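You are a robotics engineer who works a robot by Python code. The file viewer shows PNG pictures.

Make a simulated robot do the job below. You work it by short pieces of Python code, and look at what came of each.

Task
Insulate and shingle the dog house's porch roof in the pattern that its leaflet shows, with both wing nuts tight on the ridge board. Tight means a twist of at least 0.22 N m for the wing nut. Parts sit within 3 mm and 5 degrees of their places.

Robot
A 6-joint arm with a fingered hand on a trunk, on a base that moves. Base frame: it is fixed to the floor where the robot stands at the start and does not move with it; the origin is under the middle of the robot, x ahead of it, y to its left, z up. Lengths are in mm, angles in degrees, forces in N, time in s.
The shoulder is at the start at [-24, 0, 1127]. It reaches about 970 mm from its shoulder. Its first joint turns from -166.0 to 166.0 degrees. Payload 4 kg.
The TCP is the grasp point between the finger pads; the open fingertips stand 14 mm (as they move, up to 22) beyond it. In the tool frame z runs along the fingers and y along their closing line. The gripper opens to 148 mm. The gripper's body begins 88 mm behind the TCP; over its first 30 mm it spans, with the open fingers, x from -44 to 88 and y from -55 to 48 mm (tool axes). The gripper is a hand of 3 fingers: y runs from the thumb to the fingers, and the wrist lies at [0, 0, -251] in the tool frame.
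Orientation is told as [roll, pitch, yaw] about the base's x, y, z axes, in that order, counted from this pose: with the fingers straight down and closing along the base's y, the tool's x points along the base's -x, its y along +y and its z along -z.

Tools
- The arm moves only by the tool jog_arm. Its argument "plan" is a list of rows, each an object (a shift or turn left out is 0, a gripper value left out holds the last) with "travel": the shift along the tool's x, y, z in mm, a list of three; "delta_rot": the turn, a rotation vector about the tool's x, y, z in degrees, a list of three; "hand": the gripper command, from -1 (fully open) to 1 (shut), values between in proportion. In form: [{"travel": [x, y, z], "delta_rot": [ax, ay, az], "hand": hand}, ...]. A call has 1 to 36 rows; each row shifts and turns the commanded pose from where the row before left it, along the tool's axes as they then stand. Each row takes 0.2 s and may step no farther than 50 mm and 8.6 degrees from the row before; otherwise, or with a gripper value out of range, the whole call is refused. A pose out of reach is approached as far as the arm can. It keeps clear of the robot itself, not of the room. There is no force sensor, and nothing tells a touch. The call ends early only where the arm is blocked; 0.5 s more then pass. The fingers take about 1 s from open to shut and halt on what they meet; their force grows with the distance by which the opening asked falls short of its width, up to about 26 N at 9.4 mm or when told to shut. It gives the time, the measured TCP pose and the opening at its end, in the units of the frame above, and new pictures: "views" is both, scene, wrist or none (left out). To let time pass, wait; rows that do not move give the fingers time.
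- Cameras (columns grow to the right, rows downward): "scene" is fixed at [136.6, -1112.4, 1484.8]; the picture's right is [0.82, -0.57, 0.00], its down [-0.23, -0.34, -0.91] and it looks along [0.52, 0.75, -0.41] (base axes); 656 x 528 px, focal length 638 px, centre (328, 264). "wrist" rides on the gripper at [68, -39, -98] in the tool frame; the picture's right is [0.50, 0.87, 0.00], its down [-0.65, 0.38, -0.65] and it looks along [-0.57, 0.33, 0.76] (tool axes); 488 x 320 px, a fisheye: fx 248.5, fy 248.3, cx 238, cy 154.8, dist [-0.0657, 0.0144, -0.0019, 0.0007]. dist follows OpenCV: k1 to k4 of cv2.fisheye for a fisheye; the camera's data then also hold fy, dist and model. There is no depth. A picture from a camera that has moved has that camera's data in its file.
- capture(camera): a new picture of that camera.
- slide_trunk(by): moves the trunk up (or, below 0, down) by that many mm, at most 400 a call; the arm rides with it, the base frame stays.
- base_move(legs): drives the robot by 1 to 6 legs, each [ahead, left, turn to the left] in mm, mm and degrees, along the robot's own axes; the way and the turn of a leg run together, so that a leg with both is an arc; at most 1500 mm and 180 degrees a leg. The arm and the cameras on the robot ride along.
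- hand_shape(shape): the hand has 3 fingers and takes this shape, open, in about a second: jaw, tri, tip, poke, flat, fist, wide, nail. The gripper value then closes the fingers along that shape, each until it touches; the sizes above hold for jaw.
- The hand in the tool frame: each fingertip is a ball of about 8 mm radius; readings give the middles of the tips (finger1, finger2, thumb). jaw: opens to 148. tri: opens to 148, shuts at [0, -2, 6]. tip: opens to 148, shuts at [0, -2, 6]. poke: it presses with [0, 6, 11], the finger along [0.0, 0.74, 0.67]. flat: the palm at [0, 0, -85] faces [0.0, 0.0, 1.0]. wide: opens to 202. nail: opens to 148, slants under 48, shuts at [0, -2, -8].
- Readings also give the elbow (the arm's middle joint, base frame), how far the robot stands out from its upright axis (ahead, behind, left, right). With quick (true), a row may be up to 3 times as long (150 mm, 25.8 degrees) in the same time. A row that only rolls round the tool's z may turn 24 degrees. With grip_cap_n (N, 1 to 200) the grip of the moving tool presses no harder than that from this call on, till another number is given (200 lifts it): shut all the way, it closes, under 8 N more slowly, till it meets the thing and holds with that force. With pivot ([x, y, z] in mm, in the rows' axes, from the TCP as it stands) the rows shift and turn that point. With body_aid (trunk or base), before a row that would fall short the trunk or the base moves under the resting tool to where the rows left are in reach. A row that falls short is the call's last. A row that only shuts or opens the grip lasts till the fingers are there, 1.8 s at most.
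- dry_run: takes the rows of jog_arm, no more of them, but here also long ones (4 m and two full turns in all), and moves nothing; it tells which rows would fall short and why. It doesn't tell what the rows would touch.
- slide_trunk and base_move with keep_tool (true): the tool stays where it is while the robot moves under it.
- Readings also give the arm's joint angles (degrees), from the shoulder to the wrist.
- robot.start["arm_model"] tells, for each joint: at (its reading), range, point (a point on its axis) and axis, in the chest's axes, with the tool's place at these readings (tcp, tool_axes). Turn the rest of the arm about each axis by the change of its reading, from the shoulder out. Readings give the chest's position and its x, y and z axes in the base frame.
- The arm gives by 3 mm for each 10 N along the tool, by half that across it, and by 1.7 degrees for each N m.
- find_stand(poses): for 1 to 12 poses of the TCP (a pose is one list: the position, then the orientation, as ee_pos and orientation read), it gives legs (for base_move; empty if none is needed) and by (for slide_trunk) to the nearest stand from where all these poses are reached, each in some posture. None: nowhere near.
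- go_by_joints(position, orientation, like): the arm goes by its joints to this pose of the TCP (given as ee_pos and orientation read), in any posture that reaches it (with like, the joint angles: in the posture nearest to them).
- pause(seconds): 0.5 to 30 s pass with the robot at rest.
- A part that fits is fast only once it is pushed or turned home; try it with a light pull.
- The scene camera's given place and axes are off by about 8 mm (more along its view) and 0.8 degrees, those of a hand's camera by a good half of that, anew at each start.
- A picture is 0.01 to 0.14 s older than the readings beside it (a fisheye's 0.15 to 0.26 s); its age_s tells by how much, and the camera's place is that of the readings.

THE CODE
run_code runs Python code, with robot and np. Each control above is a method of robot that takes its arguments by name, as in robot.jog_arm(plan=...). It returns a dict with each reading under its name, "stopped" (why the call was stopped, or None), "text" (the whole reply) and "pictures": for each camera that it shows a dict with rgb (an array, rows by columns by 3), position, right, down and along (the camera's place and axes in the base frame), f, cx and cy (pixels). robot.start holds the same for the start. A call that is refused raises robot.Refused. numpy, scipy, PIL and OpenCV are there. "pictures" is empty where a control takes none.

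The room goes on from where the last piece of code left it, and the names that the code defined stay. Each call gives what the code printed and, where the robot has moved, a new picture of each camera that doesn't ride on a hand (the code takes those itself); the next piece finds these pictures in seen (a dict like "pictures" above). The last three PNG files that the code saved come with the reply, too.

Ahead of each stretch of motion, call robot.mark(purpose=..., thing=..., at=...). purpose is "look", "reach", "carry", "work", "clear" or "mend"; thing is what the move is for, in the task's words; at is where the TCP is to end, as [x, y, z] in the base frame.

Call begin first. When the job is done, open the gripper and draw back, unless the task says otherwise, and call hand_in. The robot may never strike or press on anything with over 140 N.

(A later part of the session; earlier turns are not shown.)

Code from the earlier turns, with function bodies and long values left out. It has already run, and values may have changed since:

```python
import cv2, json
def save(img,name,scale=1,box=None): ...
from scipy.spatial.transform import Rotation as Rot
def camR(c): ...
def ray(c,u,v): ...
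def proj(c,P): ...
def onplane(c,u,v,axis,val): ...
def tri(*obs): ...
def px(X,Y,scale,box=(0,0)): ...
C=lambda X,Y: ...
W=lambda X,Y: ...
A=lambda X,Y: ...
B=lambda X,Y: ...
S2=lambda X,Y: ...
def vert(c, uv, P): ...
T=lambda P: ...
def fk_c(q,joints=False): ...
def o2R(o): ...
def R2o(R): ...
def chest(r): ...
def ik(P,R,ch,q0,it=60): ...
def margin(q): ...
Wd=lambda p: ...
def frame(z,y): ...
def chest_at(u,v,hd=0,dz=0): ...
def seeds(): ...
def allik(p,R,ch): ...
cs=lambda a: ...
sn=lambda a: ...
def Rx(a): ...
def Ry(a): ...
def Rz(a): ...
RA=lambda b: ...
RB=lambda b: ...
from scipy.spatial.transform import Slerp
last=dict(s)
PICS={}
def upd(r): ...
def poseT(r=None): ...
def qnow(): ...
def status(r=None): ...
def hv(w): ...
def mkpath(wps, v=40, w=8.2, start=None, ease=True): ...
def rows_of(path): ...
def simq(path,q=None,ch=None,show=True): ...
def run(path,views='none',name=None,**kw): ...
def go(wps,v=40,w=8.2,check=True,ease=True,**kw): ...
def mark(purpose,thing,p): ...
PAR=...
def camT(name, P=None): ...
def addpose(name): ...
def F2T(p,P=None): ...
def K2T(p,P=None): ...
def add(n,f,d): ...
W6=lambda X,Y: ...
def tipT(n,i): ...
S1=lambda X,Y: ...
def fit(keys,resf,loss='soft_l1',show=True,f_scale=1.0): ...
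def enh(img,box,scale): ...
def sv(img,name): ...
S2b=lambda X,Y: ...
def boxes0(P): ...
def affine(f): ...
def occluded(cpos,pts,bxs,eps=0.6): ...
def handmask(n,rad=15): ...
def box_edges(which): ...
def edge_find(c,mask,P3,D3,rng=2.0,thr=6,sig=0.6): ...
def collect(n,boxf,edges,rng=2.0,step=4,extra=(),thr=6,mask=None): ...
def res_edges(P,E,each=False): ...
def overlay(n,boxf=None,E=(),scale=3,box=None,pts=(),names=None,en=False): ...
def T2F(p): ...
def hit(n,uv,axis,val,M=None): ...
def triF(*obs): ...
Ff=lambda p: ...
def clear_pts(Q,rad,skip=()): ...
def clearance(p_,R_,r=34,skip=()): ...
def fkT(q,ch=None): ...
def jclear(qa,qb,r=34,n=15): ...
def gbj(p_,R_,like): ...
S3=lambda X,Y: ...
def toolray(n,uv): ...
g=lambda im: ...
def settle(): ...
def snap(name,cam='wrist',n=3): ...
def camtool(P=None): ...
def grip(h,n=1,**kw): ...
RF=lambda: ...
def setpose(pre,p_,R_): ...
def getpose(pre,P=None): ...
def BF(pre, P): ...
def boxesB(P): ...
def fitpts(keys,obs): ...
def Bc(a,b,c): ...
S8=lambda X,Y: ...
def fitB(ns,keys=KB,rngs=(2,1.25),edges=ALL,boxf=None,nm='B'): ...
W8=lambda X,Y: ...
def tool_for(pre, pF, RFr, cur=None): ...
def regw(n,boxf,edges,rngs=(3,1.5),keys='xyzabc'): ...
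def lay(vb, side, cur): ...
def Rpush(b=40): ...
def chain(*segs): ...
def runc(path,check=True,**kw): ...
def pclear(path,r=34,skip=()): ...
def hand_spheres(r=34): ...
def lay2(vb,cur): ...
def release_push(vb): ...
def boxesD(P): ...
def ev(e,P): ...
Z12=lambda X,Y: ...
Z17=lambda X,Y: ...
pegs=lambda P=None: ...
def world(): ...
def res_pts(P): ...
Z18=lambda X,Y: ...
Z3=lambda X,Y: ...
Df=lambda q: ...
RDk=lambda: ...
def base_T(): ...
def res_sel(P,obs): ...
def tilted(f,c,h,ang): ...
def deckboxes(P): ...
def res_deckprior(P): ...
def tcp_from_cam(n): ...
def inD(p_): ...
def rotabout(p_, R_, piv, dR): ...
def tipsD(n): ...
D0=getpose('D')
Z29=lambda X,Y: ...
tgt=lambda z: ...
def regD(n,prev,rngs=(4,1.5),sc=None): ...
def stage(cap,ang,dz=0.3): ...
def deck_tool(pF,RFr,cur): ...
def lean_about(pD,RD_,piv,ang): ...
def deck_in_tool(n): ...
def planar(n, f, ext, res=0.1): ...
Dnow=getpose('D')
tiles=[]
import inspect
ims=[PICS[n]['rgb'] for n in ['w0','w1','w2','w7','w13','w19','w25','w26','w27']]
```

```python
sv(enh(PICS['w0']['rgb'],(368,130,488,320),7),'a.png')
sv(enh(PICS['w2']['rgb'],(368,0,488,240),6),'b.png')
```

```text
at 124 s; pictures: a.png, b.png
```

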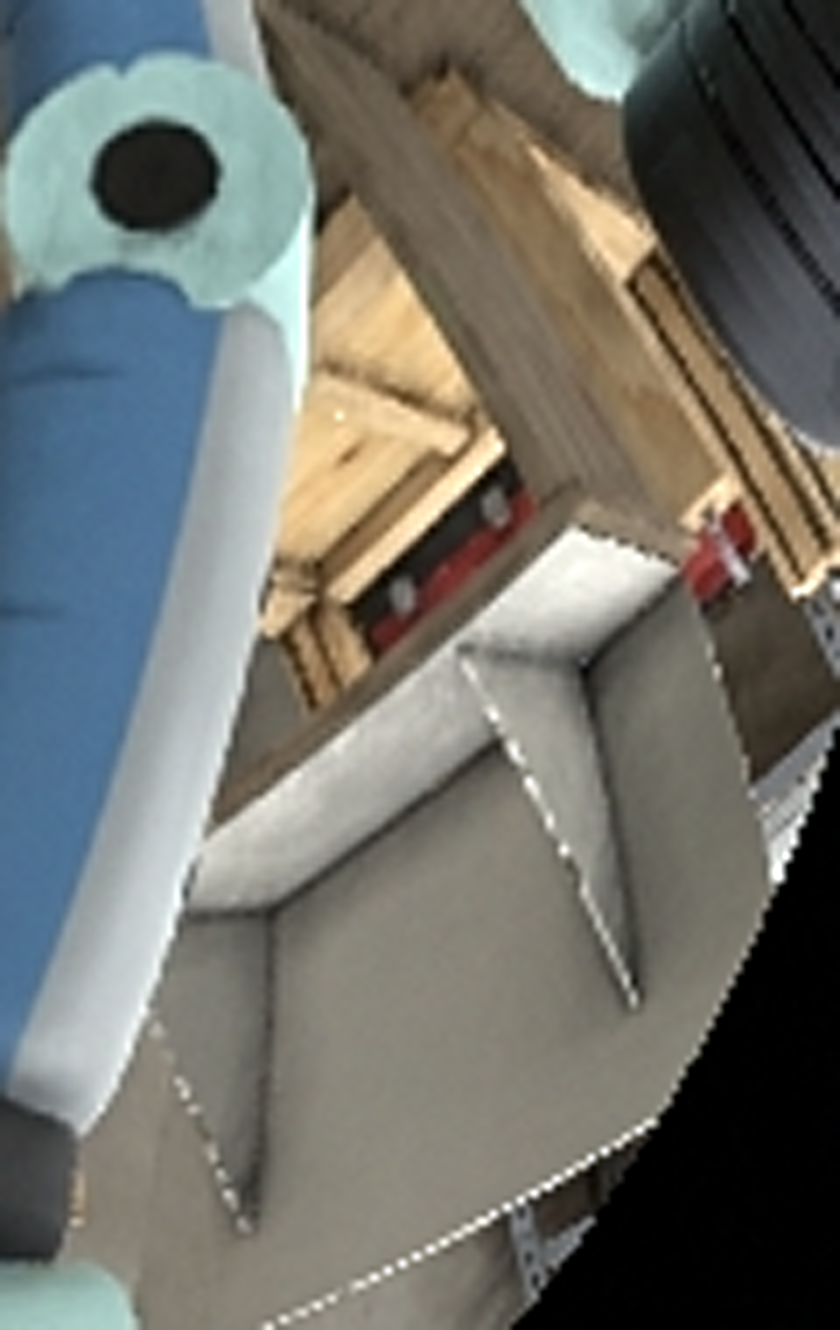

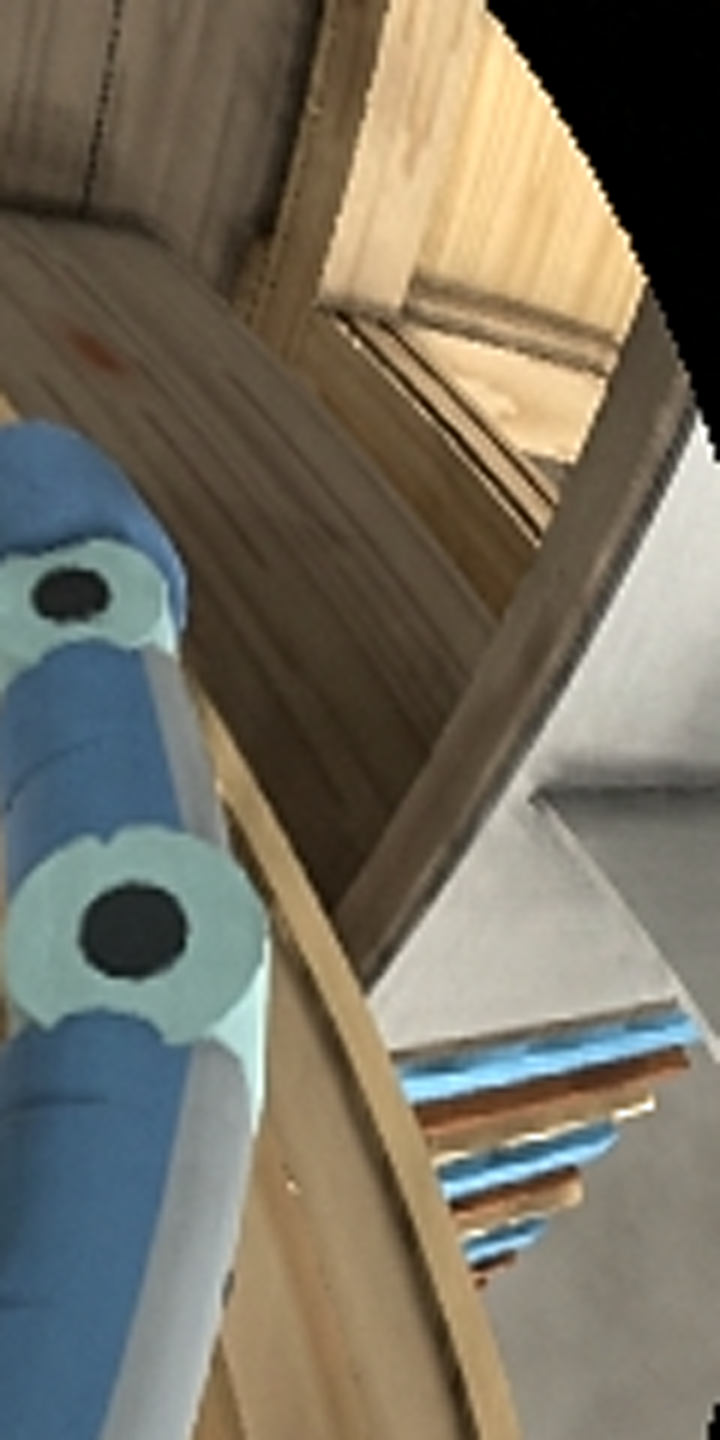

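```python
S=lambda X,Y:px(X,Y,4,(0,40)); A=lambda X,Y:px(X,Y,7,(368,130)); B_=lambda X,Y:px(X,Y,6,(368,0))
print('tip',triF(('s0',S(160,245)),('w0',A(245,1228))))
print('corner',triF(('s0',S(135,545)),('w0',A(272,910))))
print('foot',triF(('s0',S(257,603)),('w0',A(188,915)),('w2',B_(533,797))))
P,_=triF(('s0',S(160,245)),('w0',A(245,1228)))
for dv in(0,20,40): print('panel top right',hit('s0',S(303,130),1,P[1]-dv))
P,_=triF(('s0',S(257,603)),('w0',A(188,915)),('w2',B_(533,797)))
print('shelf edge',hit('s0',S(315,608),2,P[2]),hit('s0',S(0,675),2,P[2]), hit('w0',A(582,525),2,P[2]))
print('deck top corners',[np.round(T2F(Df([x,PAR['DW'],z]))) for x in(0,400) for z in(0,9)])
```

```text
tip (array([ 13.8, 841.3, 394. ]), [0.7, 0.7])
corner (array([ 10.1, 962.5, 191.1]), [0.8, 0.8])
foot (array([  7. , 801.6, 192.7]), [11.6, 31.0, 19.9])
panel top right [107.8 841.3 450.4]
panel top right [ 99.1 821.3 453.2]
panel top right [ 90.4 801.3 456. ]
shelf edge [ 32.9 752.3 192.7] [-144.5  755.6  192.7] [-331.7  768.   192.7]
deck top corners [array([ 25., 792., 347.]), array([ 26., 783., 350.]), array([425., 797., 346.]), array([426., 789., 348.])]
at 124 s; pictures: none, as the robot has not moved
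```

```python
print('foot',triF(('s0',S(257,603)),('w2',B_(533,797))))
save(PICS['s0']['rgb'],'a.png',2); save(PICS['w0']['rgb'],'b.png',3); save(PICS['w2']['rgb'],'c.png',3)
print(robot.start['stands out'], robot.start['elbow'], robot.start['ee_pos'], robot.start['joint angles'])
print(robot.start['arm_model'])
```

```text
foot (array([  1.7, 759.3, 200.3]), [0.9, 0.9])
[260.0, 277.0, 357.0, 482.0] [43.0, -61.1, 1492.7] [145.0, -390.9, 1200.0] [72.1, 4.0, 0.0, 97.0, 7.4, 76.8, -163.7]
{'at': [72.11, 4.03, 0.0, 96.95, 7.38, 76.79, -163.67], 'range': [[-164.0, 164.0], [-84.0, 118.0], [0.0, 0.0], [2.0, 147.0], [-164.0, 164.0], [-115.0, 115.0], [-172.0, 172.0]], 'point': [[30.0, 0.0, -167.5], [30.0, 0.0, 0.0], [32.4, -7.5, 112.0], [49.7, -61.1, 370.8], [85.3, -171.3, 387.1], [156.2, -390.9, 342.3], [165.4, -390.9, 272.9]], 'axis': [[0.0, 0.0, -1.0], [0.9516, 0.3072, 0.0], [0.0, 0.0, 0.0], [0.9516, 0.3072, 0.0], [0.3016, -0.9342, -0.1904], [0.9513, 0.2814, 0.1261], [0.1314, -0.0001, -0.9913]], 'slides': [False, False, False, False, False, False, False], 'tcp': [189.1, -390.9, 93.8], 'tool_axes': [[-0.9913, -0.0002, -0.1314], [-0.0002, 1.0, -0.0001], [0.1314, -0.0001, -0.9913]]}
at 124 s; pictures: a.png, b.png, c.png
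```

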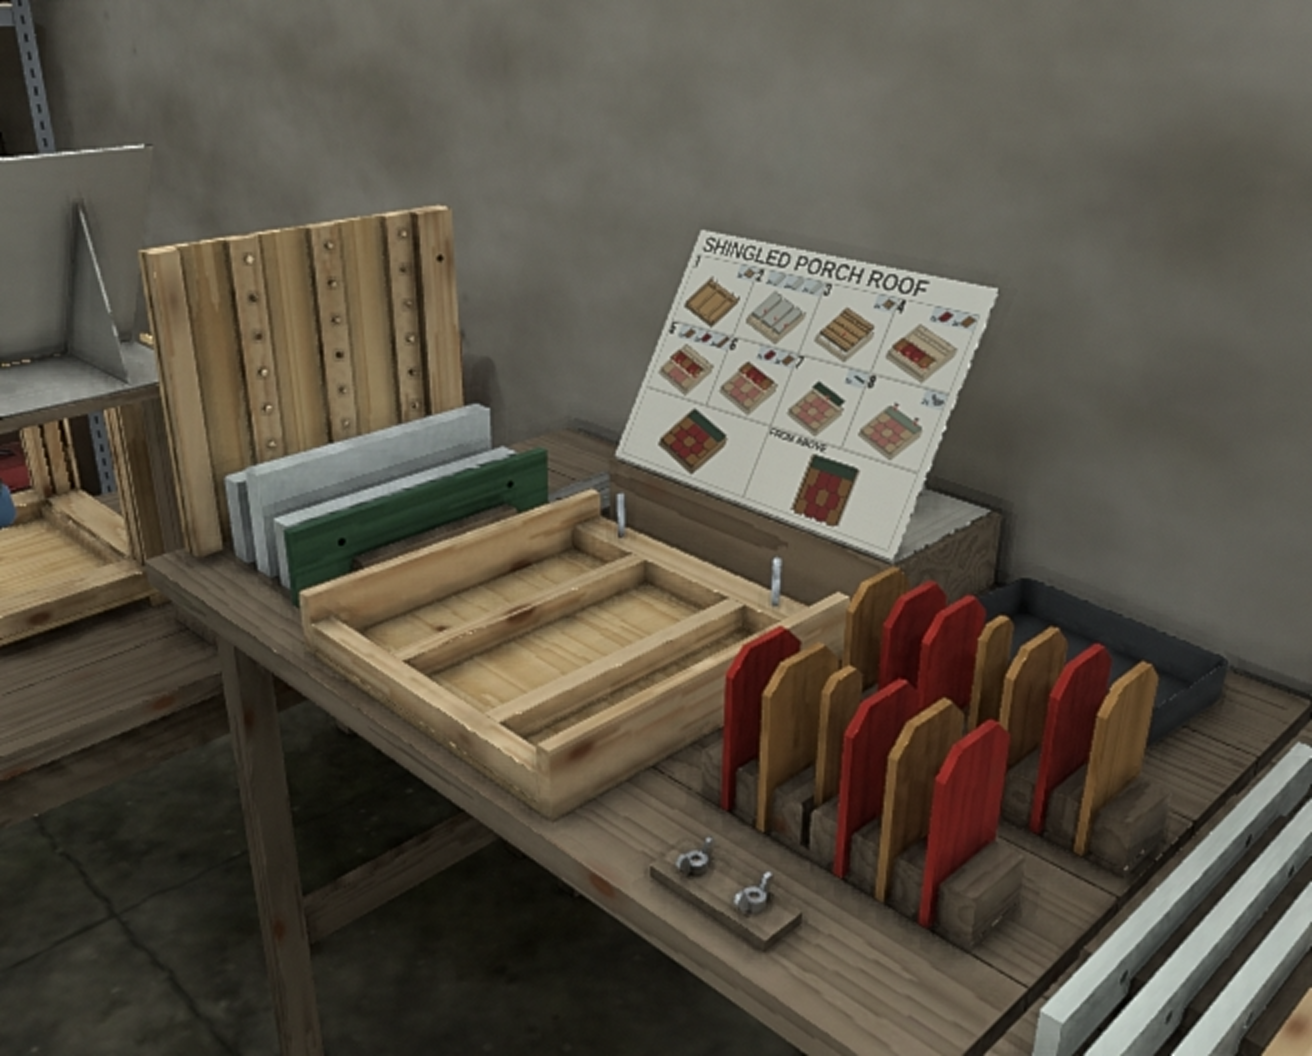

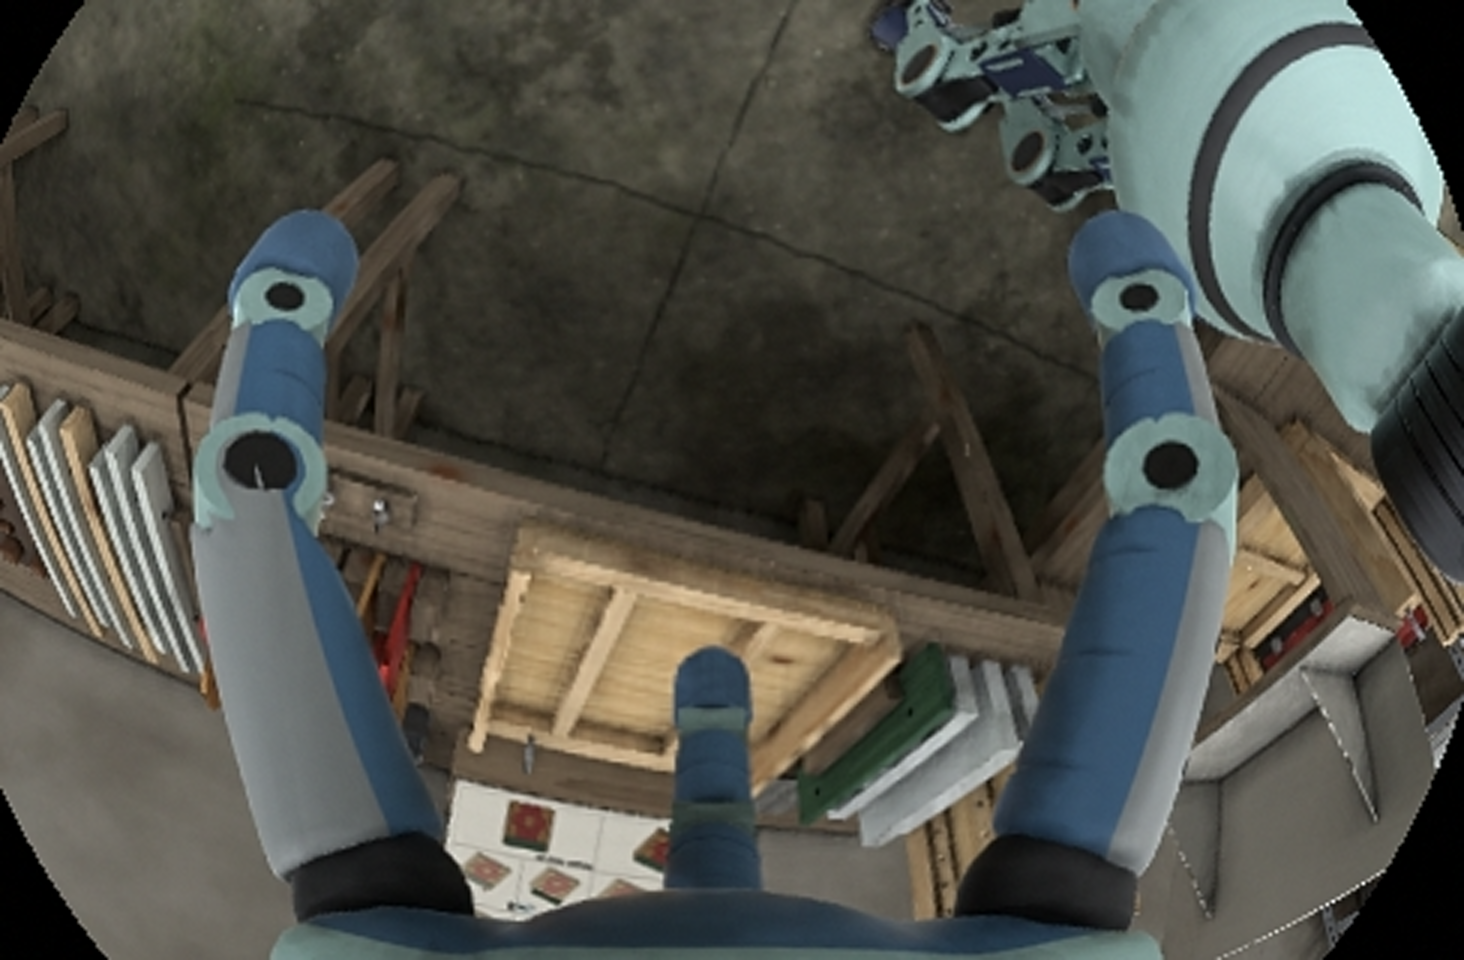

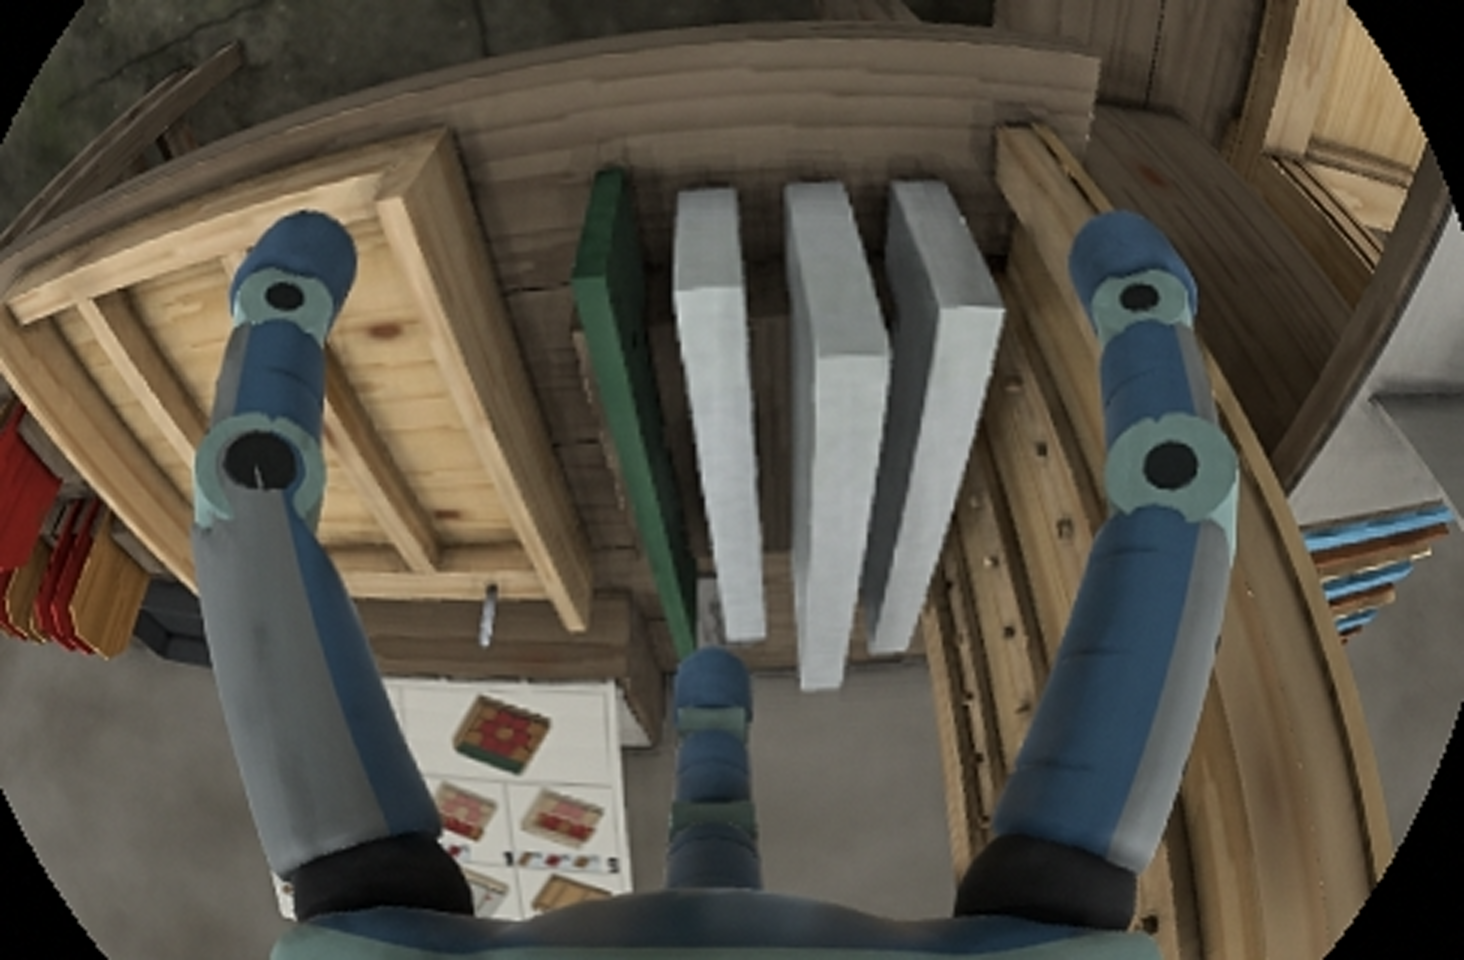

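```python
S2=lambda X,Y:px(X,Y,2)
def line2(o1,o2):
    ns=[];ds=[]
    for n,a,b in(o1,o2):
        c=camT(n); o,d1=ray(c,*a); _,d2=ray(c,*b); nn=np.cross(d1,d2); nn/=np.linalg.norm(nn); ns.append(nn); ds.append(nn@o)
    out=[]
    for u in(-200,0):
        out.append(T2F(np.linalg.solve(np.array(ns+[[1,0,0]]),ds+[u])))
    return out
print(line2(('s0',S2(0,772),S2(222,685)),('w0',W(1035,565),W(1100,440))))
for h in(-150,-200,-250): print(h,hit('s0',S2(0,772),2,h),hit('s0',S2(222,685),2,h),hit('w2',W(995,10),2,h),hit('w0',W(1035,565),2,h))
ims=[PICS[n]['rgb'] for n in ['s1','s2','s8','s15','s20','s23']]
sv(np.vstack([np.hstack(ims[i:i+3]) for i in (0,3)]),'b.png')
```

```text
[array([-232.7,  590.7, -131.6]), array([ -34.6,  709.3, -204.3])]
-150 [-258.9  620.3 -150. ] [  -0.8  621.9 -150. ] [  -8.8  719.5 -150. ] [   6.7  674.6 -150. ]
-200 [-240.5  701.  -200. ] [  33.5  702.7 -200. ] [   4.6  738.9 -200. ] [  48.8  729.3 -200. ]
-250 [-222.1  781.7 -250. ] [  67.8  783.5 -250. ] [  18.   758.2 -250. ] [  90.9  784.  -250. ]
at 124 s; pictures: b.png
```

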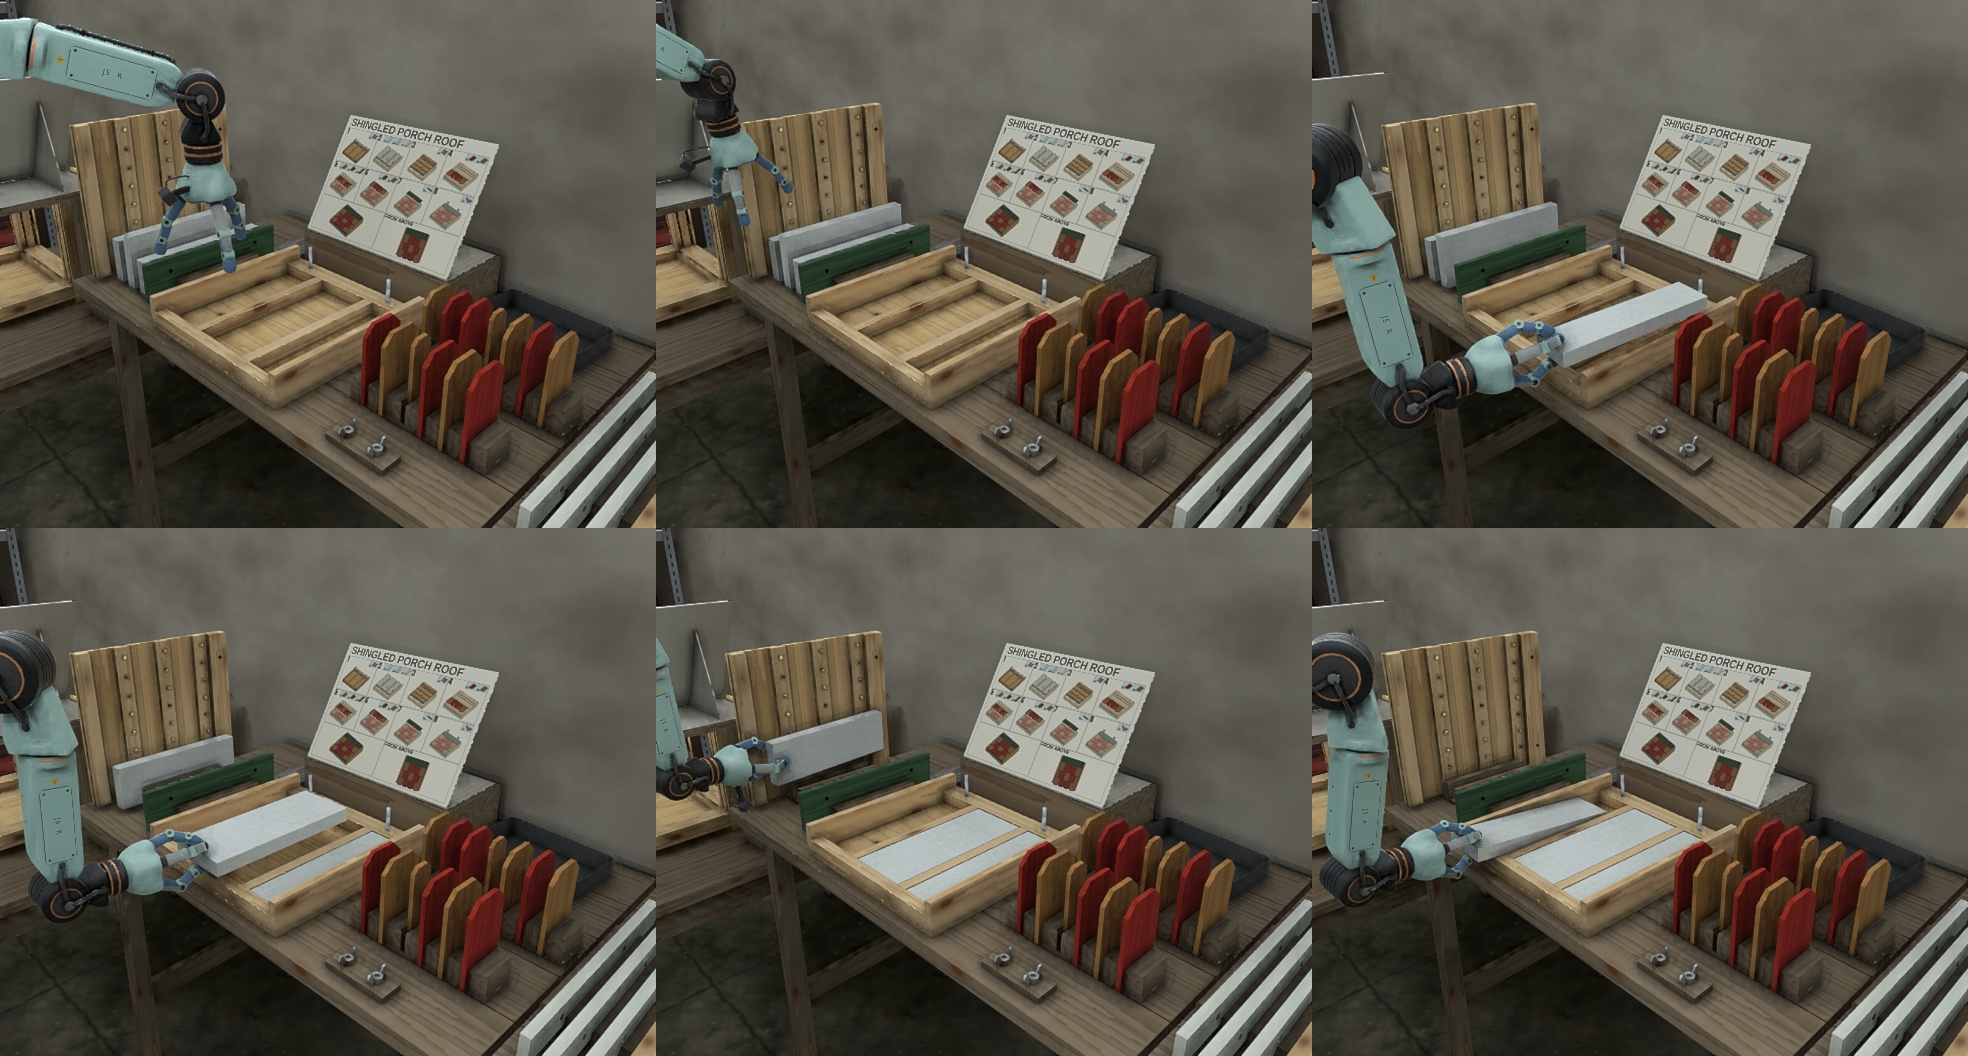

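```python
_world0=world if '_world0' not in globals() else _world0
Pf=lambda p:F2T(np.array([0,962.5,191.])+np.array(p,float)@Rx(30.8).T)
print(T2F(Pf([91,0,309])))
def world():
    b=_world0(); b['panel']=(Pf,(-335,0,0),(95,6,311)); b['shelf']=(Ff,(-335,752,170),(130,1000,200)); 
    for i,s in enumerate(('sv1','sv2')): b['stud%d'%i]=(Ff,(PAR['su']-4,PAR[s]-4,28),(PAR['su']+4,PAR[s]+4,PAR['sh']))
    return b
def arm_pts(q,ch=None):
    cp,cR=ch or chest(last); p_,R_,ps,axs=fk_c(q,True); P=T(cp+ps@cR.T)
    sh,el,f0,wr=P[1],P[2],P[3],P[4]
    return np.array([sh*(1-t)+el*t for t in np.linspace(0,1,6)]+[f0*(1-t)+wr*t for t in np.linspace(0,1,8)]),np.r_[[70]*6,[58]*8]
def aclear(Q,ch=None,skip=()): return min(clear_pts(*arm_pts(q,ch),skip) for q in Q)
DK=tuple(deckboxes(PAR).keys())
from scipy.optimize import brentq
def hinge_pose(phi,du=12,mg=1.5):
    c0=np.array([2.4+du,15+mg+(28.5 if phi>55 else 25.7+2.8*phi/55)*sn(phi),28.5])
    Rf=lambda th:Ry(-th)@Rx(phi)
    def gap(th):
        n=Rf(th)[:,2]; s=np.array([PAR['su'],PAR['sv1'],PAR['sh']]); return -(n@(s-c0)+4*np.hypot(n[0],n[1]))
    th=0 if gap(0)>=0 else brentq(gap,0,20)
    return c0,Rf(th),th
GP=np.array([215,322,18.3/2])   # pinch point in the deck
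def pinch_tool(pD,RD_,tilt,mis,gp=GP):
    # tilt: in the deck's plane toward the robot; mis: hand leant to the batten side
    z=np.array([sn(tilt),-cs(tilt),0]); R_=Rx(mis)@frame(z,[0,0,-1])
    R_=RF()@RD_@R_; return F2T(pD+RD_@gp)-R_@np.array([0,-5.7,4]),R_
pD,RD_=getpose('D')
for dz in(0,40):
  ch=chest_at(-280,375,0,dz); print('dz',dz)
  keys=[('grasp',pD,RD_,20,8),('up',np.array([25.8,695,110]),Rx(90),20,0),('over',np.array([14.4,59,110]),Rx(90),20,0)]+[('h%d'%f,*hinge_pose(f)[:2],20,m) for f,m in((90,0),(55,0),(30,8),(15,15),(5,25))]
  for nm,p1,R1,tl,ms in keys:
    p_,R_=pinch_tool(p1,R1,tl,ms); so=allik(p_,R_,ch)
    print(nm,p_,R_[:,2].round(2),[q.round().tolist() for q in so if q[4]>0],clearance(p_,R_,23,DK),[aclear([q],ch,DK) for q in so if q[4]>0])
print([ (f,round(hinge_pose(f)[2],1)) for f in (60,50,40,30,20,10,0)])
```

```text
[ 91.  804.3 456.4]
dz 0
grasp [274.9 774.3 306.8] [ 0.3 -0.1 -0.9] [[-44.0, 44.0, 41.0, -25.0, 81.0, -46.0]] (42.9, 'panel', 44) [(35.6, 'panel', 12)]
up [273.7 685.2 429.2] [ 0.3 -0.  -0.9] [[-35.0, 28.0, 48.0, -16.0, 82.0, -54.0]] (110.7, 'panel', 4) [(189.5, 'panel', 13)]
over [251.9  49.4 429.2] [ 0.3 -0.  -0.9] [[38.0, 26.0, 52.0, 17.0, 80.0, -127.0]] (191.5, 'leaf', 26) [(322.0, 'shelf', 0)]
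h90 [251.7  35.4 347.7] [ 0.3 -0.  -0.9] [[39.0, 26.0, 66.0, 18.0, 67.0, -131.0]] (174.8, 'leaf', 18) [(306.2, 'leaf', 13)]
h55 [252.9 217.8 292.1] [ 0.3 -0.5 -0.8] [[3.0, 11.0, 103.0, -48.0, 44.0, -66.0]] (174.4, 'leaf', 18) [(262.7, 'leaf', 13)]
h30 [243.2 304.9 204. ] [ 0.4 -0.8 -0.6] [[-15.0, 24.0, 112.0, -78.0, 59.0, -25.0]] (134.1, 'sideL', 4) [(199.0, 'ridge', 13)]
h15 [245.8 332.1 133.4] [ 0.4 -0.8 -0.4] [[-20.0, 38.0, 108.0, -84.0, 67.0, -12.0]] (52.9, 'sideL', 4) [(107.5, 'ridge', 13)]
h5 [250.3 338.8  83.9] [ 0.4 -0.8 -0.4] [[-20.0, 45.0, 106.0, -86.0, 67.0, -6.0]] (1.9, 'sideL', 4) [(63.2, 'ridge', 13)]
dz 40
grasp [274.9 774.3 306.8] [ 0.3 -0.1 -0.9] [[-43.0, 44.0, 48.0, -26.0, 75.0, -43.0]] (42.9, 'panel', 44) [(39.4, 'panel', 12)]
up [273.7 685.2 429.2] [ 0.3 -0.  -0.9] [[-35.0, 26.0, 57.0, -16.0, 74.0, -52.0]] (110.7, 'panel', 4) [(189.5, 'panel', 13)]
over [251.9  49.4 429.2] [ 0.3 -0.  -0.9] [[38.0, 24.0, 61.0, 17.0, 73.0, -129.0]] (191.5, 'leaf', 26) [(333.9, 'shelf', 0)]
h90 [251.7  35.4 347.7] [ 0.3 -0.  -0.9] [[38.0, 26.0, 71.0, 19.0, 61.0, -133.0]] (174.8, 'leaf', 18) [(306.3, 'leaf', 13)]
h55 [252.9 217.8 292.1] [ 0.3 -0.5 -0.8] [[3.0, 14.0, 106.0, -54.0, 41.0, -59.0]] (174.4, 'leaf', 18) [(262.7, 'leaf', 13)]
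h30 [243.2 304.9 204. ] [ 0.4 -0.8 -0.6] [[-15.0, 28.0, 112.0, -81.0, 58.0, -19.0]] (134.1, 'sideL', 4) [(199.0, 'ridge', 13)]
h15 [245.8 332.1 133.4] [ 0.4 -0.8 -0.4] [[-19.0, 43.0, 107.0, -85.0, 67.0, -8.0]] (52.9, 'sideL', 4) [(107.5, 'ridge', 13)]
h5 [250.3 338.8  83.9] [ 0.4 -0.8 -0.4] [[-20.0, 50.0, 104.0, -87.0, 67.0, -2.0]] (1.9, 'sideL', 4) [(63.3, 'ridge', 13)]
[(60, 0), (50, 1.4), (40, 2.9), (30, 4.2), (20, 5.5), (10, 6.8), (0, 8.4)]
at 124 s; pictures: none, as the robot has not moved
```

```python
pg,Rg=pinch_tool(pD,RD_,20,8); ppre=pg-95*Rg[:,2]; print(pg,ppre)
pm=ppre+[0,-50,15]; db=np.array([-280,375])-base_T()[0]; print(db,base_T())
pm0=pm-[db[0],db[1],0]
p0,R0=poseT()
hop=hv(74)
half=Slerp([0,1],Rot.from_matrix([R0,Rg]))
print('turn',np.degrees((Rot.from_matrix(R0).inv()*Rot.from_matrix(Rg)).magnitude()))
path=chain(([(p0-2*R0[:,2],R0,hv(60))],10,8),([(p0-30*R0[:,2],R0,hop)],15,8),([(p0-75*R0[:,2]+[-10,0,25],half(0.1).as_matrix()),(np.array([205,640,330.]),half(0.6).as_matrix()),(pm0,Rg)],40,8.2))
Q,e=simq(path); print(Q.round()[::2]); print([clearance(p_,R_,8+37*(1-h))[:2] for p_,R_,h in path]); print(aclear(Q))
```

```text
[274.9 774.3 306.8] [242.7 788.1 395.1]
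[85.7 40.1] (array([-365.7,  334.9]), -0.09999999999999964)
turn 101.09118124439075
rows 29 err 294.4 margin -138 max dq [ 4. 11. 23. 30. 16. 30.] end [-44.  36.  38. -25.  91. 310.]
[[-16.  91.  -1.  75. 146.  93.]
 [-14.  91.  -1.  52. 152.  75.]
 [-13.  92.  -1.  86. 128. 118.]
 [-12.  93.  -1.  90. 112. 131.]
 [-11.  92.  -1.  89. 100. 141.]
 [-11.  81.  22.  86.  89. 141.]
 [-11.  65.  50.  86.  76. 138.]
 [-13.  55.  65.  86.  64. 144.]
 [-10.  53.  68.  86.  66. 143.]
 [ -9.  38.  85.  86.  55. 148.]
 [-14.  27.  93.  80.  39. 165.]
 [-20.  19.  95.  55.  26. 202.]
 [-26.  16.  90.   8.  29. 259.]
 [-34.  18.  78. -15.  48. 291.]
 [-42.  27.  57. -23.  75. 307.]]
[(-18.3, 'sheet'), (-22.0, 'sheet'), (-22.0, 'kb'), (-22.0, 'kb'), (-18.4, 'kb'), (-9.0, 'bat1'), (-8.8, 'bat1'), (-8.6, 'bat1'), (-8.5, 'bat1'), (-8.2, 'bat1'), (-8.2, 'bat1'), (-8.0, 'bat1'), (-5.3, 'bat1'), (-1.9, 'bat1'), (0.7, 'sheet'), (9.7, 'bat1'), (22.3, 'bat1'), (54.2, 'bat1'), (70.4, 'bat1'), (74.1, 'bat1'), (77.3, 'bat1'), (80.4, 'bat1'), (83.7, 'bat1'), (87.2, 'bat0'), (90.3, 'bat0'), (90.7, 'bat0'), (86.8, 'bat0'), (81.8, 'bat0'), (69.3, 'eave'), (60.1, 'panel')]
(28.7, 'ridge', 13)
at 124 s; pictures: none, as the robot has not moved
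```

```python
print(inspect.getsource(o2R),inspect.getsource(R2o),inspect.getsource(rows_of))
R0=np.diag([-1.,1,-1]); status()
used=set()
import types
def names(co):
    s=set(co.co_names)
    for c in co.co_consts:
        if isinstance(c,types.CodeType): s|=names(c)
    return s
for k,f in list(globals().items()):
    if isinstance(f,types.FunctionType) and f.__globals__ is globals(): used|={n for n in names(f.__code__) if n in globals() and not callable(globals()[n])}
print(sorted(used))
```

```text
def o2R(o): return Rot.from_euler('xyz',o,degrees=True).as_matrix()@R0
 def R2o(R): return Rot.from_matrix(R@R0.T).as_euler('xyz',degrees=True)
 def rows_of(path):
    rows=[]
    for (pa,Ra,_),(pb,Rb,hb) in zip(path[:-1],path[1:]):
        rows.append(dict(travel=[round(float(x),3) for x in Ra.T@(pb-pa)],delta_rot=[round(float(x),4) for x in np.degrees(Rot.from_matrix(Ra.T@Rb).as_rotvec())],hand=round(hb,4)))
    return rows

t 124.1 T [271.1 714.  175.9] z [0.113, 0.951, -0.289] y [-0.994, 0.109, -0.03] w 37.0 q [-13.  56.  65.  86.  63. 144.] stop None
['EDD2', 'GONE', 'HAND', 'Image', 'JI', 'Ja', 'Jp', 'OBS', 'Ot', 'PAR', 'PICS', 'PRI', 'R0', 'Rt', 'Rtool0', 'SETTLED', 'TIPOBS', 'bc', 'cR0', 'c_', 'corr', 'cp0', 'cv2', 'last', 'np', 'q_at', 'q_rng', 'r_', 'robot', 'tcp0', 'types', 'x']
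at 124 s; pictures: none, as the robot has not moved
```

```python
pa,Ra=poseT()
half=Slerp([0,1],Rot.from_matrix([Ra,Rg]))
path=chain(([(pa-2*Ra[:,2],Ra,hv(62))],10,8),([(pa-4*Ra[:,2],Ra,hv(66))],10,8),([(pa-30*Ra[:,2],Ra,hop)],15,8),([(pa-65*Ra[:,2]+[-5,0,25],half(0.1).as_matrix()),(np.array([205,660,320.]),half(0.6).as_matrix()),(pm0,Rg)],40,8.2))
Q,e=simq(path); print(Q.round()[::2]); print([clearance(p_,R_,8+37*(1-h))[:2] for p_,R_,h in path]); print(aclear(Q))
```

```text
rows 17 err 0.2 margin -138 max dq [ 4.  8. 18. 26. 16. 31.] end [-44.  36.  38. -25.  91. 310.]
[[-13.  56.  65.  86.  64. 144.]
 [-13.  55.  65.  86.  64. 144.]
 [-10.  53.  68.  86.  66. 143.]
 [-10.  38.  84.  85.  53. 150.]
 [-15.  28.  92.  80.  37. 167.]
 [-22.  21.  94.  52.  24. 206.]
 [-29.  18.  89.   4.  29. 265.]
 [-36.  20.  77. -17.  49. 294.]
 [-42.  28.  56. -23.  75. 307.]]
[(-8.0, 'bat1'), (0.7, 'sheet'), (2.5, 'sheet'), (10.9, 'bat1'), (22.3, 'bat1'), (50.9, 'bat1'), (58.9, 'bat1'), (61.1, 'bat1'), (62.9, 'bat1'), (64.7, 'bat1'), (66.8, 'bat1'), (68.6, 'bat0'), (69.2, 'bat0'), (69.2, 'bat0'), (67.9, 'bat0'), (68.2, 'bat0'), (62.2, 'eave'), (60.1, 'panel')]
(104.9, 'ridge', 13)
at 124 s; pictures: none, as the robot has not moved
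```

```python
path=chain(([(pa-2*Ra[:,2],Ra,hv(62))],10,8),([(pa-4*Ra[:,2],Ra,hv(66))],10,8),([(pa-30*Ra[:,2],Ra,hop)],15,8),([(pa-90*Ra[:,2]+[-10,0,40],Ra)],40,8.2))
Q,e=simq(path); qa=Q[-1]
qb=[q for q in allik(pm0,Rg,chest(last)) if q[4]>0][0]; print(qb.round())
for t in np.linspace(0,1,11):
    q=qa*(1-t)+qb*t; p_,R_=fkT(q); print(p_,R_[:,2].round(2),clearance(p_,R_,45),aclear([q]))
```

```text
rows 7 err 0.2 margin 28 max dq [2. 3. 3. 1. 2. 1.] end [ -6.  44.  76.  83.  70. 144.]
[-44.  36.  38. -25.  91. -50.]
[251.  628.4 241.9] [ 0.1  0.9 -0.3] (93.6, 'ridge', 46) (183.8, 'ridge', 13)
[216.  662.2 245. ] [-0.1  0.9 -0.4] (56.0, 'bat1', 40) (184.2, 'leaf', 13)
[184.9 685.  246.2] [-0.2  0.8 -0.5] (30.0, 'bat0', 40) (186.3, 'leaf', 13)
[160.1 698.6 247.5] [-0.2  0.7 -0.6] (7.9, 'bat0', 40) (201.7, 'leaf', 13)
[143.2 705.3 251. ] [-0.3  0.6 -0.8] (13.9, 'bat0', 12) (179.7, 'bat0', 13)
[134.2 707.1 258.9] [-0.3  0.5 -0.8] (1.4, 'bat0', 12) (160.7, 'panel', 13)
[132.5 706.2 272.9] [-0.2  0.3 -0.9] (-4.2, 'bat0', 12) (128.5, 'panel', 13)
[136.3 704.2 294.5] [-0.1  0.2 -1. ] (7.4, 'bat0', 8) (109.0, 'panel', 13)
[143.4 702.  324.5] [ 0.   0.1 -1. ] (18.5, 'sheet', 8) (107.1, 'panel', 13)
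[151.2 700.1 363.2] [ 0.2 -0.1 -1. ] (29.2, 'eave', 8) (121.1, 'panel', 13)
[156.9 698.  410. ] [ 0.3 -0.1 -0.9] (60.2, 'panel', 3) (143.3, 'panel', 13)
at 124 s; pictures: none, as the robot has not moved
```

```python
pm0=np.array([160,650,440.])
path=chain(([(pa-2*Ra[:,2],Ra,hv(62))],10,8),([(pa-4*Ra[:,2],Ra,hv(66))],10,8),([(pa-30*Ra[:,2],Ra,hop)],15,8),([(pa-80*Ra[:,2]+[-5,0,20],half(0.05).as_matrix()),(np.array([250,590,320.]),half(0.25).as_matrix())],40,8.2))
Q,e=simq(path); qa=Q[-1]
qb=[q for q in allik(pm0,Rg,chest(last)) if q[4]>0][0]; print(qb.round())
for t in np.linspace(0,1,11):
    q=qa*(1-t)+qb*t; p_,R_=fkT(q); print(p_,R_[:,2].round(2),clearance(p_,R_,45),aclear([q]))
```

```text
rows 9 err 0.2 margin 3 max dq [ 2.  7.  6.  6.  5. 10.] end [ -7.  25.  88.  73.  50. 169.]
[-41.  30.  44. -24.  90. -54.]
[250.  589.9 320. ] [ 0.4  0.8 -0.5] (137.4, 'bat1', 26) (260.3, 'leaf', 13)
[226.  623.5 324.6] [ 0.2  0.8 -0.6] (105.7, 'bat0', 26) (259.6, 'leaf', 13)
[202.8 647.9 326.8] [ 0.1  0.8 -0.6] (88.1, 'bat0', 26) (264.2, 'leaf', 13)
[182.6 663.7 328.1] [ 0.1  0.7 -0.7] (64.5, 'bat0', 40) (257.6, 'panel', 13)
[167.1 672.2 330.3] [ 0.   0.6 -0.8] (50.8, 'bat0', 40) (231.1, 'panel', 13)
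[156.9 674.8 335. ] [-0.   0.5 -0.9] (56.3, 'eave', 40) (208.5, 'panel', 13)
[152.1 673.3 344. ] [ 0.   0.3 -0.9] (55.6, 'bat0', 12) (191.3, 'panel', 13)
[151.7 669.  358.4] [ 0.1  0.2 -1. ] (51.8, 'bat0', 12) (180.8, 'panel', 13)
[154.2 663.2 379.2] [ 0.1  0.1 -1. ] (62.5, 'bat0', 12) (178.0, 'panel', 13)
[157.7 656.7 406.5] [ 0.2 -0.  -1. ] (85.8, 'eave', 11) (181.7, 'panel', 13)
[160. 650. 440.] [ 0.3 -0.1 -0.9] (107.1, 'panel', 4) (190.6, 'panel', 13)
at 124 s; pictures: none, as the robot has not moved
```

```python
Rb=Rx(-15)@Ra
path=chain(([(pa-2*Ra[:,2],Ra,hv(62))],10,8),([(pa-4*Ra[:,2],Ra,hv(66))],10,8),([(pa-30*Ra[:,2],Ra,hop)],15,8),([(pa-80*Ra[:,2]+[-5,0,20],Rx(-3)@Ra),(np.array([250,590,320.]),Rb)],40,8.2))
Q,e=simq(path); qa=Q[-1]; print(jclear(qa,qb,45),Rb[:,2])
assert jclear(qa,qb,45)[0]>35
mark('mend','deck',path[-1][0]); runc(path)
mark('reach','deck',pm0); gbj(pm0,Rg,qb)
snap('w38'); save(PICS['w38']['rgb'],'a.png',3); print(last['stands out'],last['trunk travel left (down, up)'])
```

```text
rows 9 err 0.2 margin 9 max dq [2. 4. 4. 6. 1. 6.] end [ -5.  34.  70.  63.  69. 163.]
(68.1, 'bat0', 12) [ 0.1  0.8 -0.5]
rows 9 err 0.2 margin 9 max dq [2. 4. 4. 6. 1. 6.] end [ -5.  34.  70.  63.  69. 163.]
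t 126.4 T [248.6 596.1 319.4] z [0.107, 0.843, -0.527] y [-0.994, 0.09, -0.057] w 74.1 q [ -5.  34.  70.  62.  68. 163.] stop None
t 130.6 T [159.9 650.6 439.6] z [0.338, -0.141, -0.931] y [-0.002, 0.989, -0.151] w 73.8 q [-41.  30.  44. -24.  90. -54.] stop None
[581.0, 277.0, 412.0, 260.0] [-276.0, 40.0]
at 131 s; pictures: scene, a.png
```

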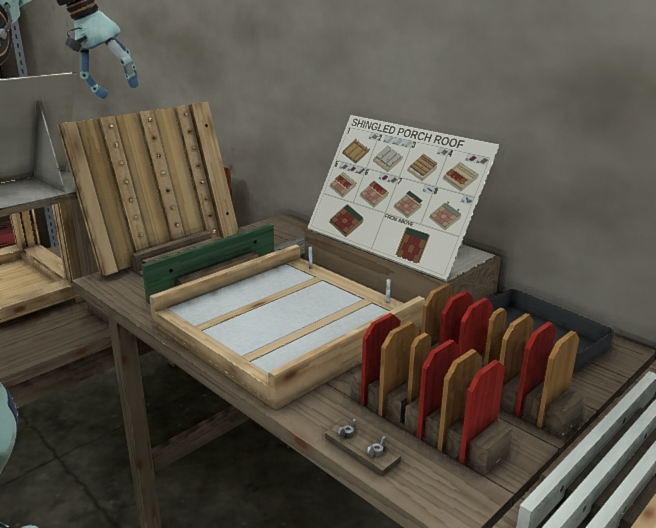

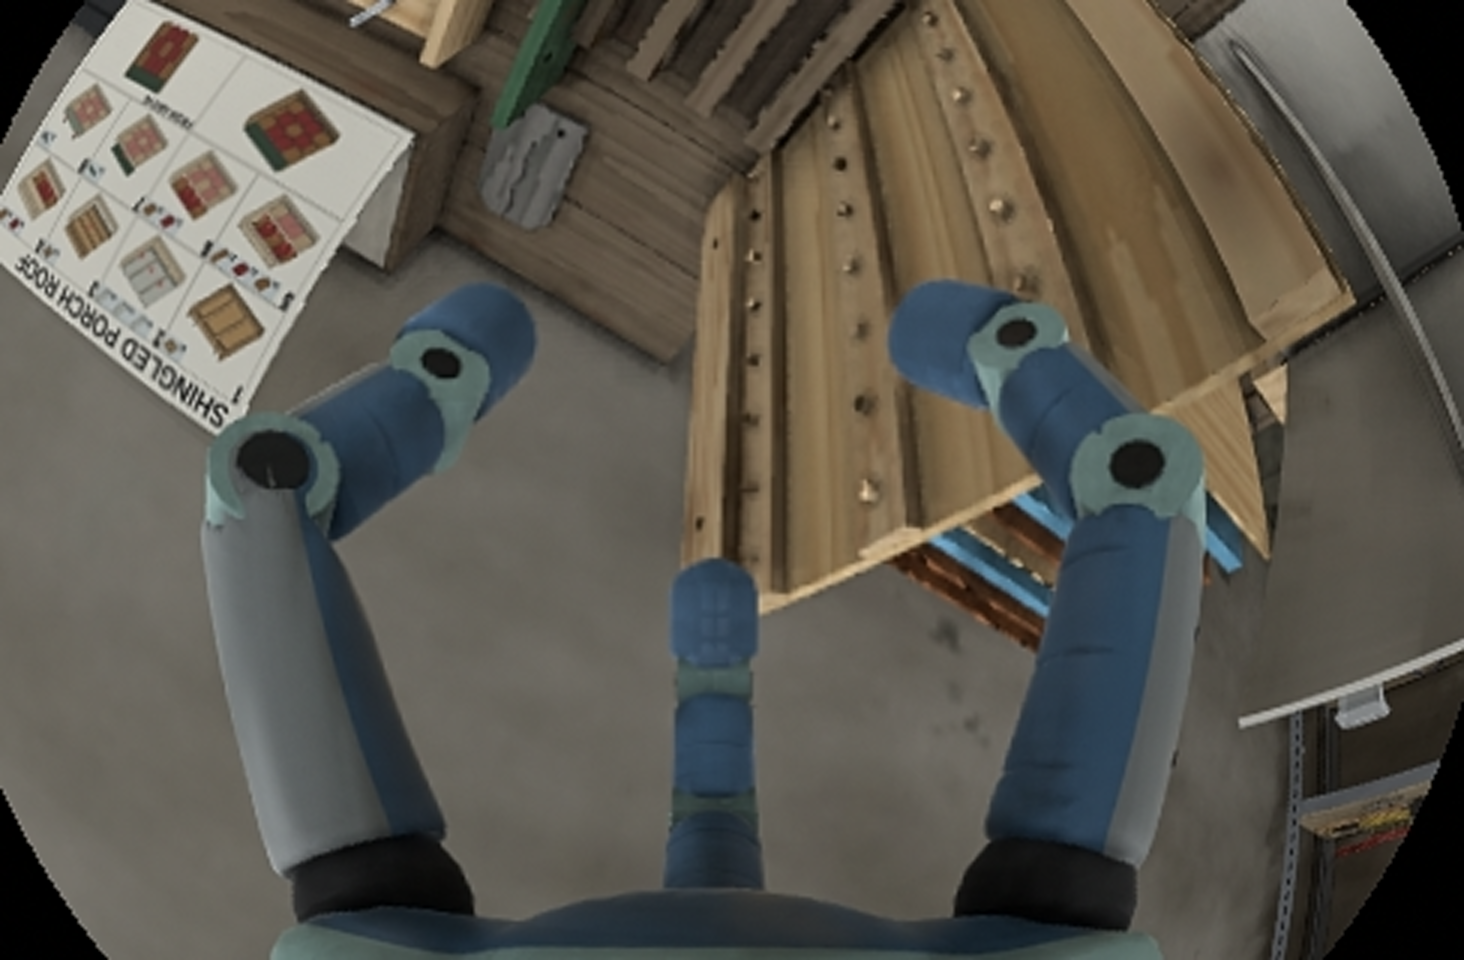

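```python
mark('reach','deck',ppre)
r=upd(robot.base_move(legs=[[84,40,0]])); status(r); print(base_T(),r['stands out'],r['stopped'])
snap('w39'); save(PICS['w39']['rgb'],'a.png',3)
```

```text
t 132.7 T [244.5 688.5 440. ] z [0.338, -0.142, -0.931] y [-0.0, 0.989, -0.151] w 73.8 q [-41.  30.  44. -24.  90. -54.] stop None
(array([-281.1,  370.2]), 0.0) [581.0, 277.0, 412.0, 260.0] None
at 133 s; pictures: scene, a.png
```

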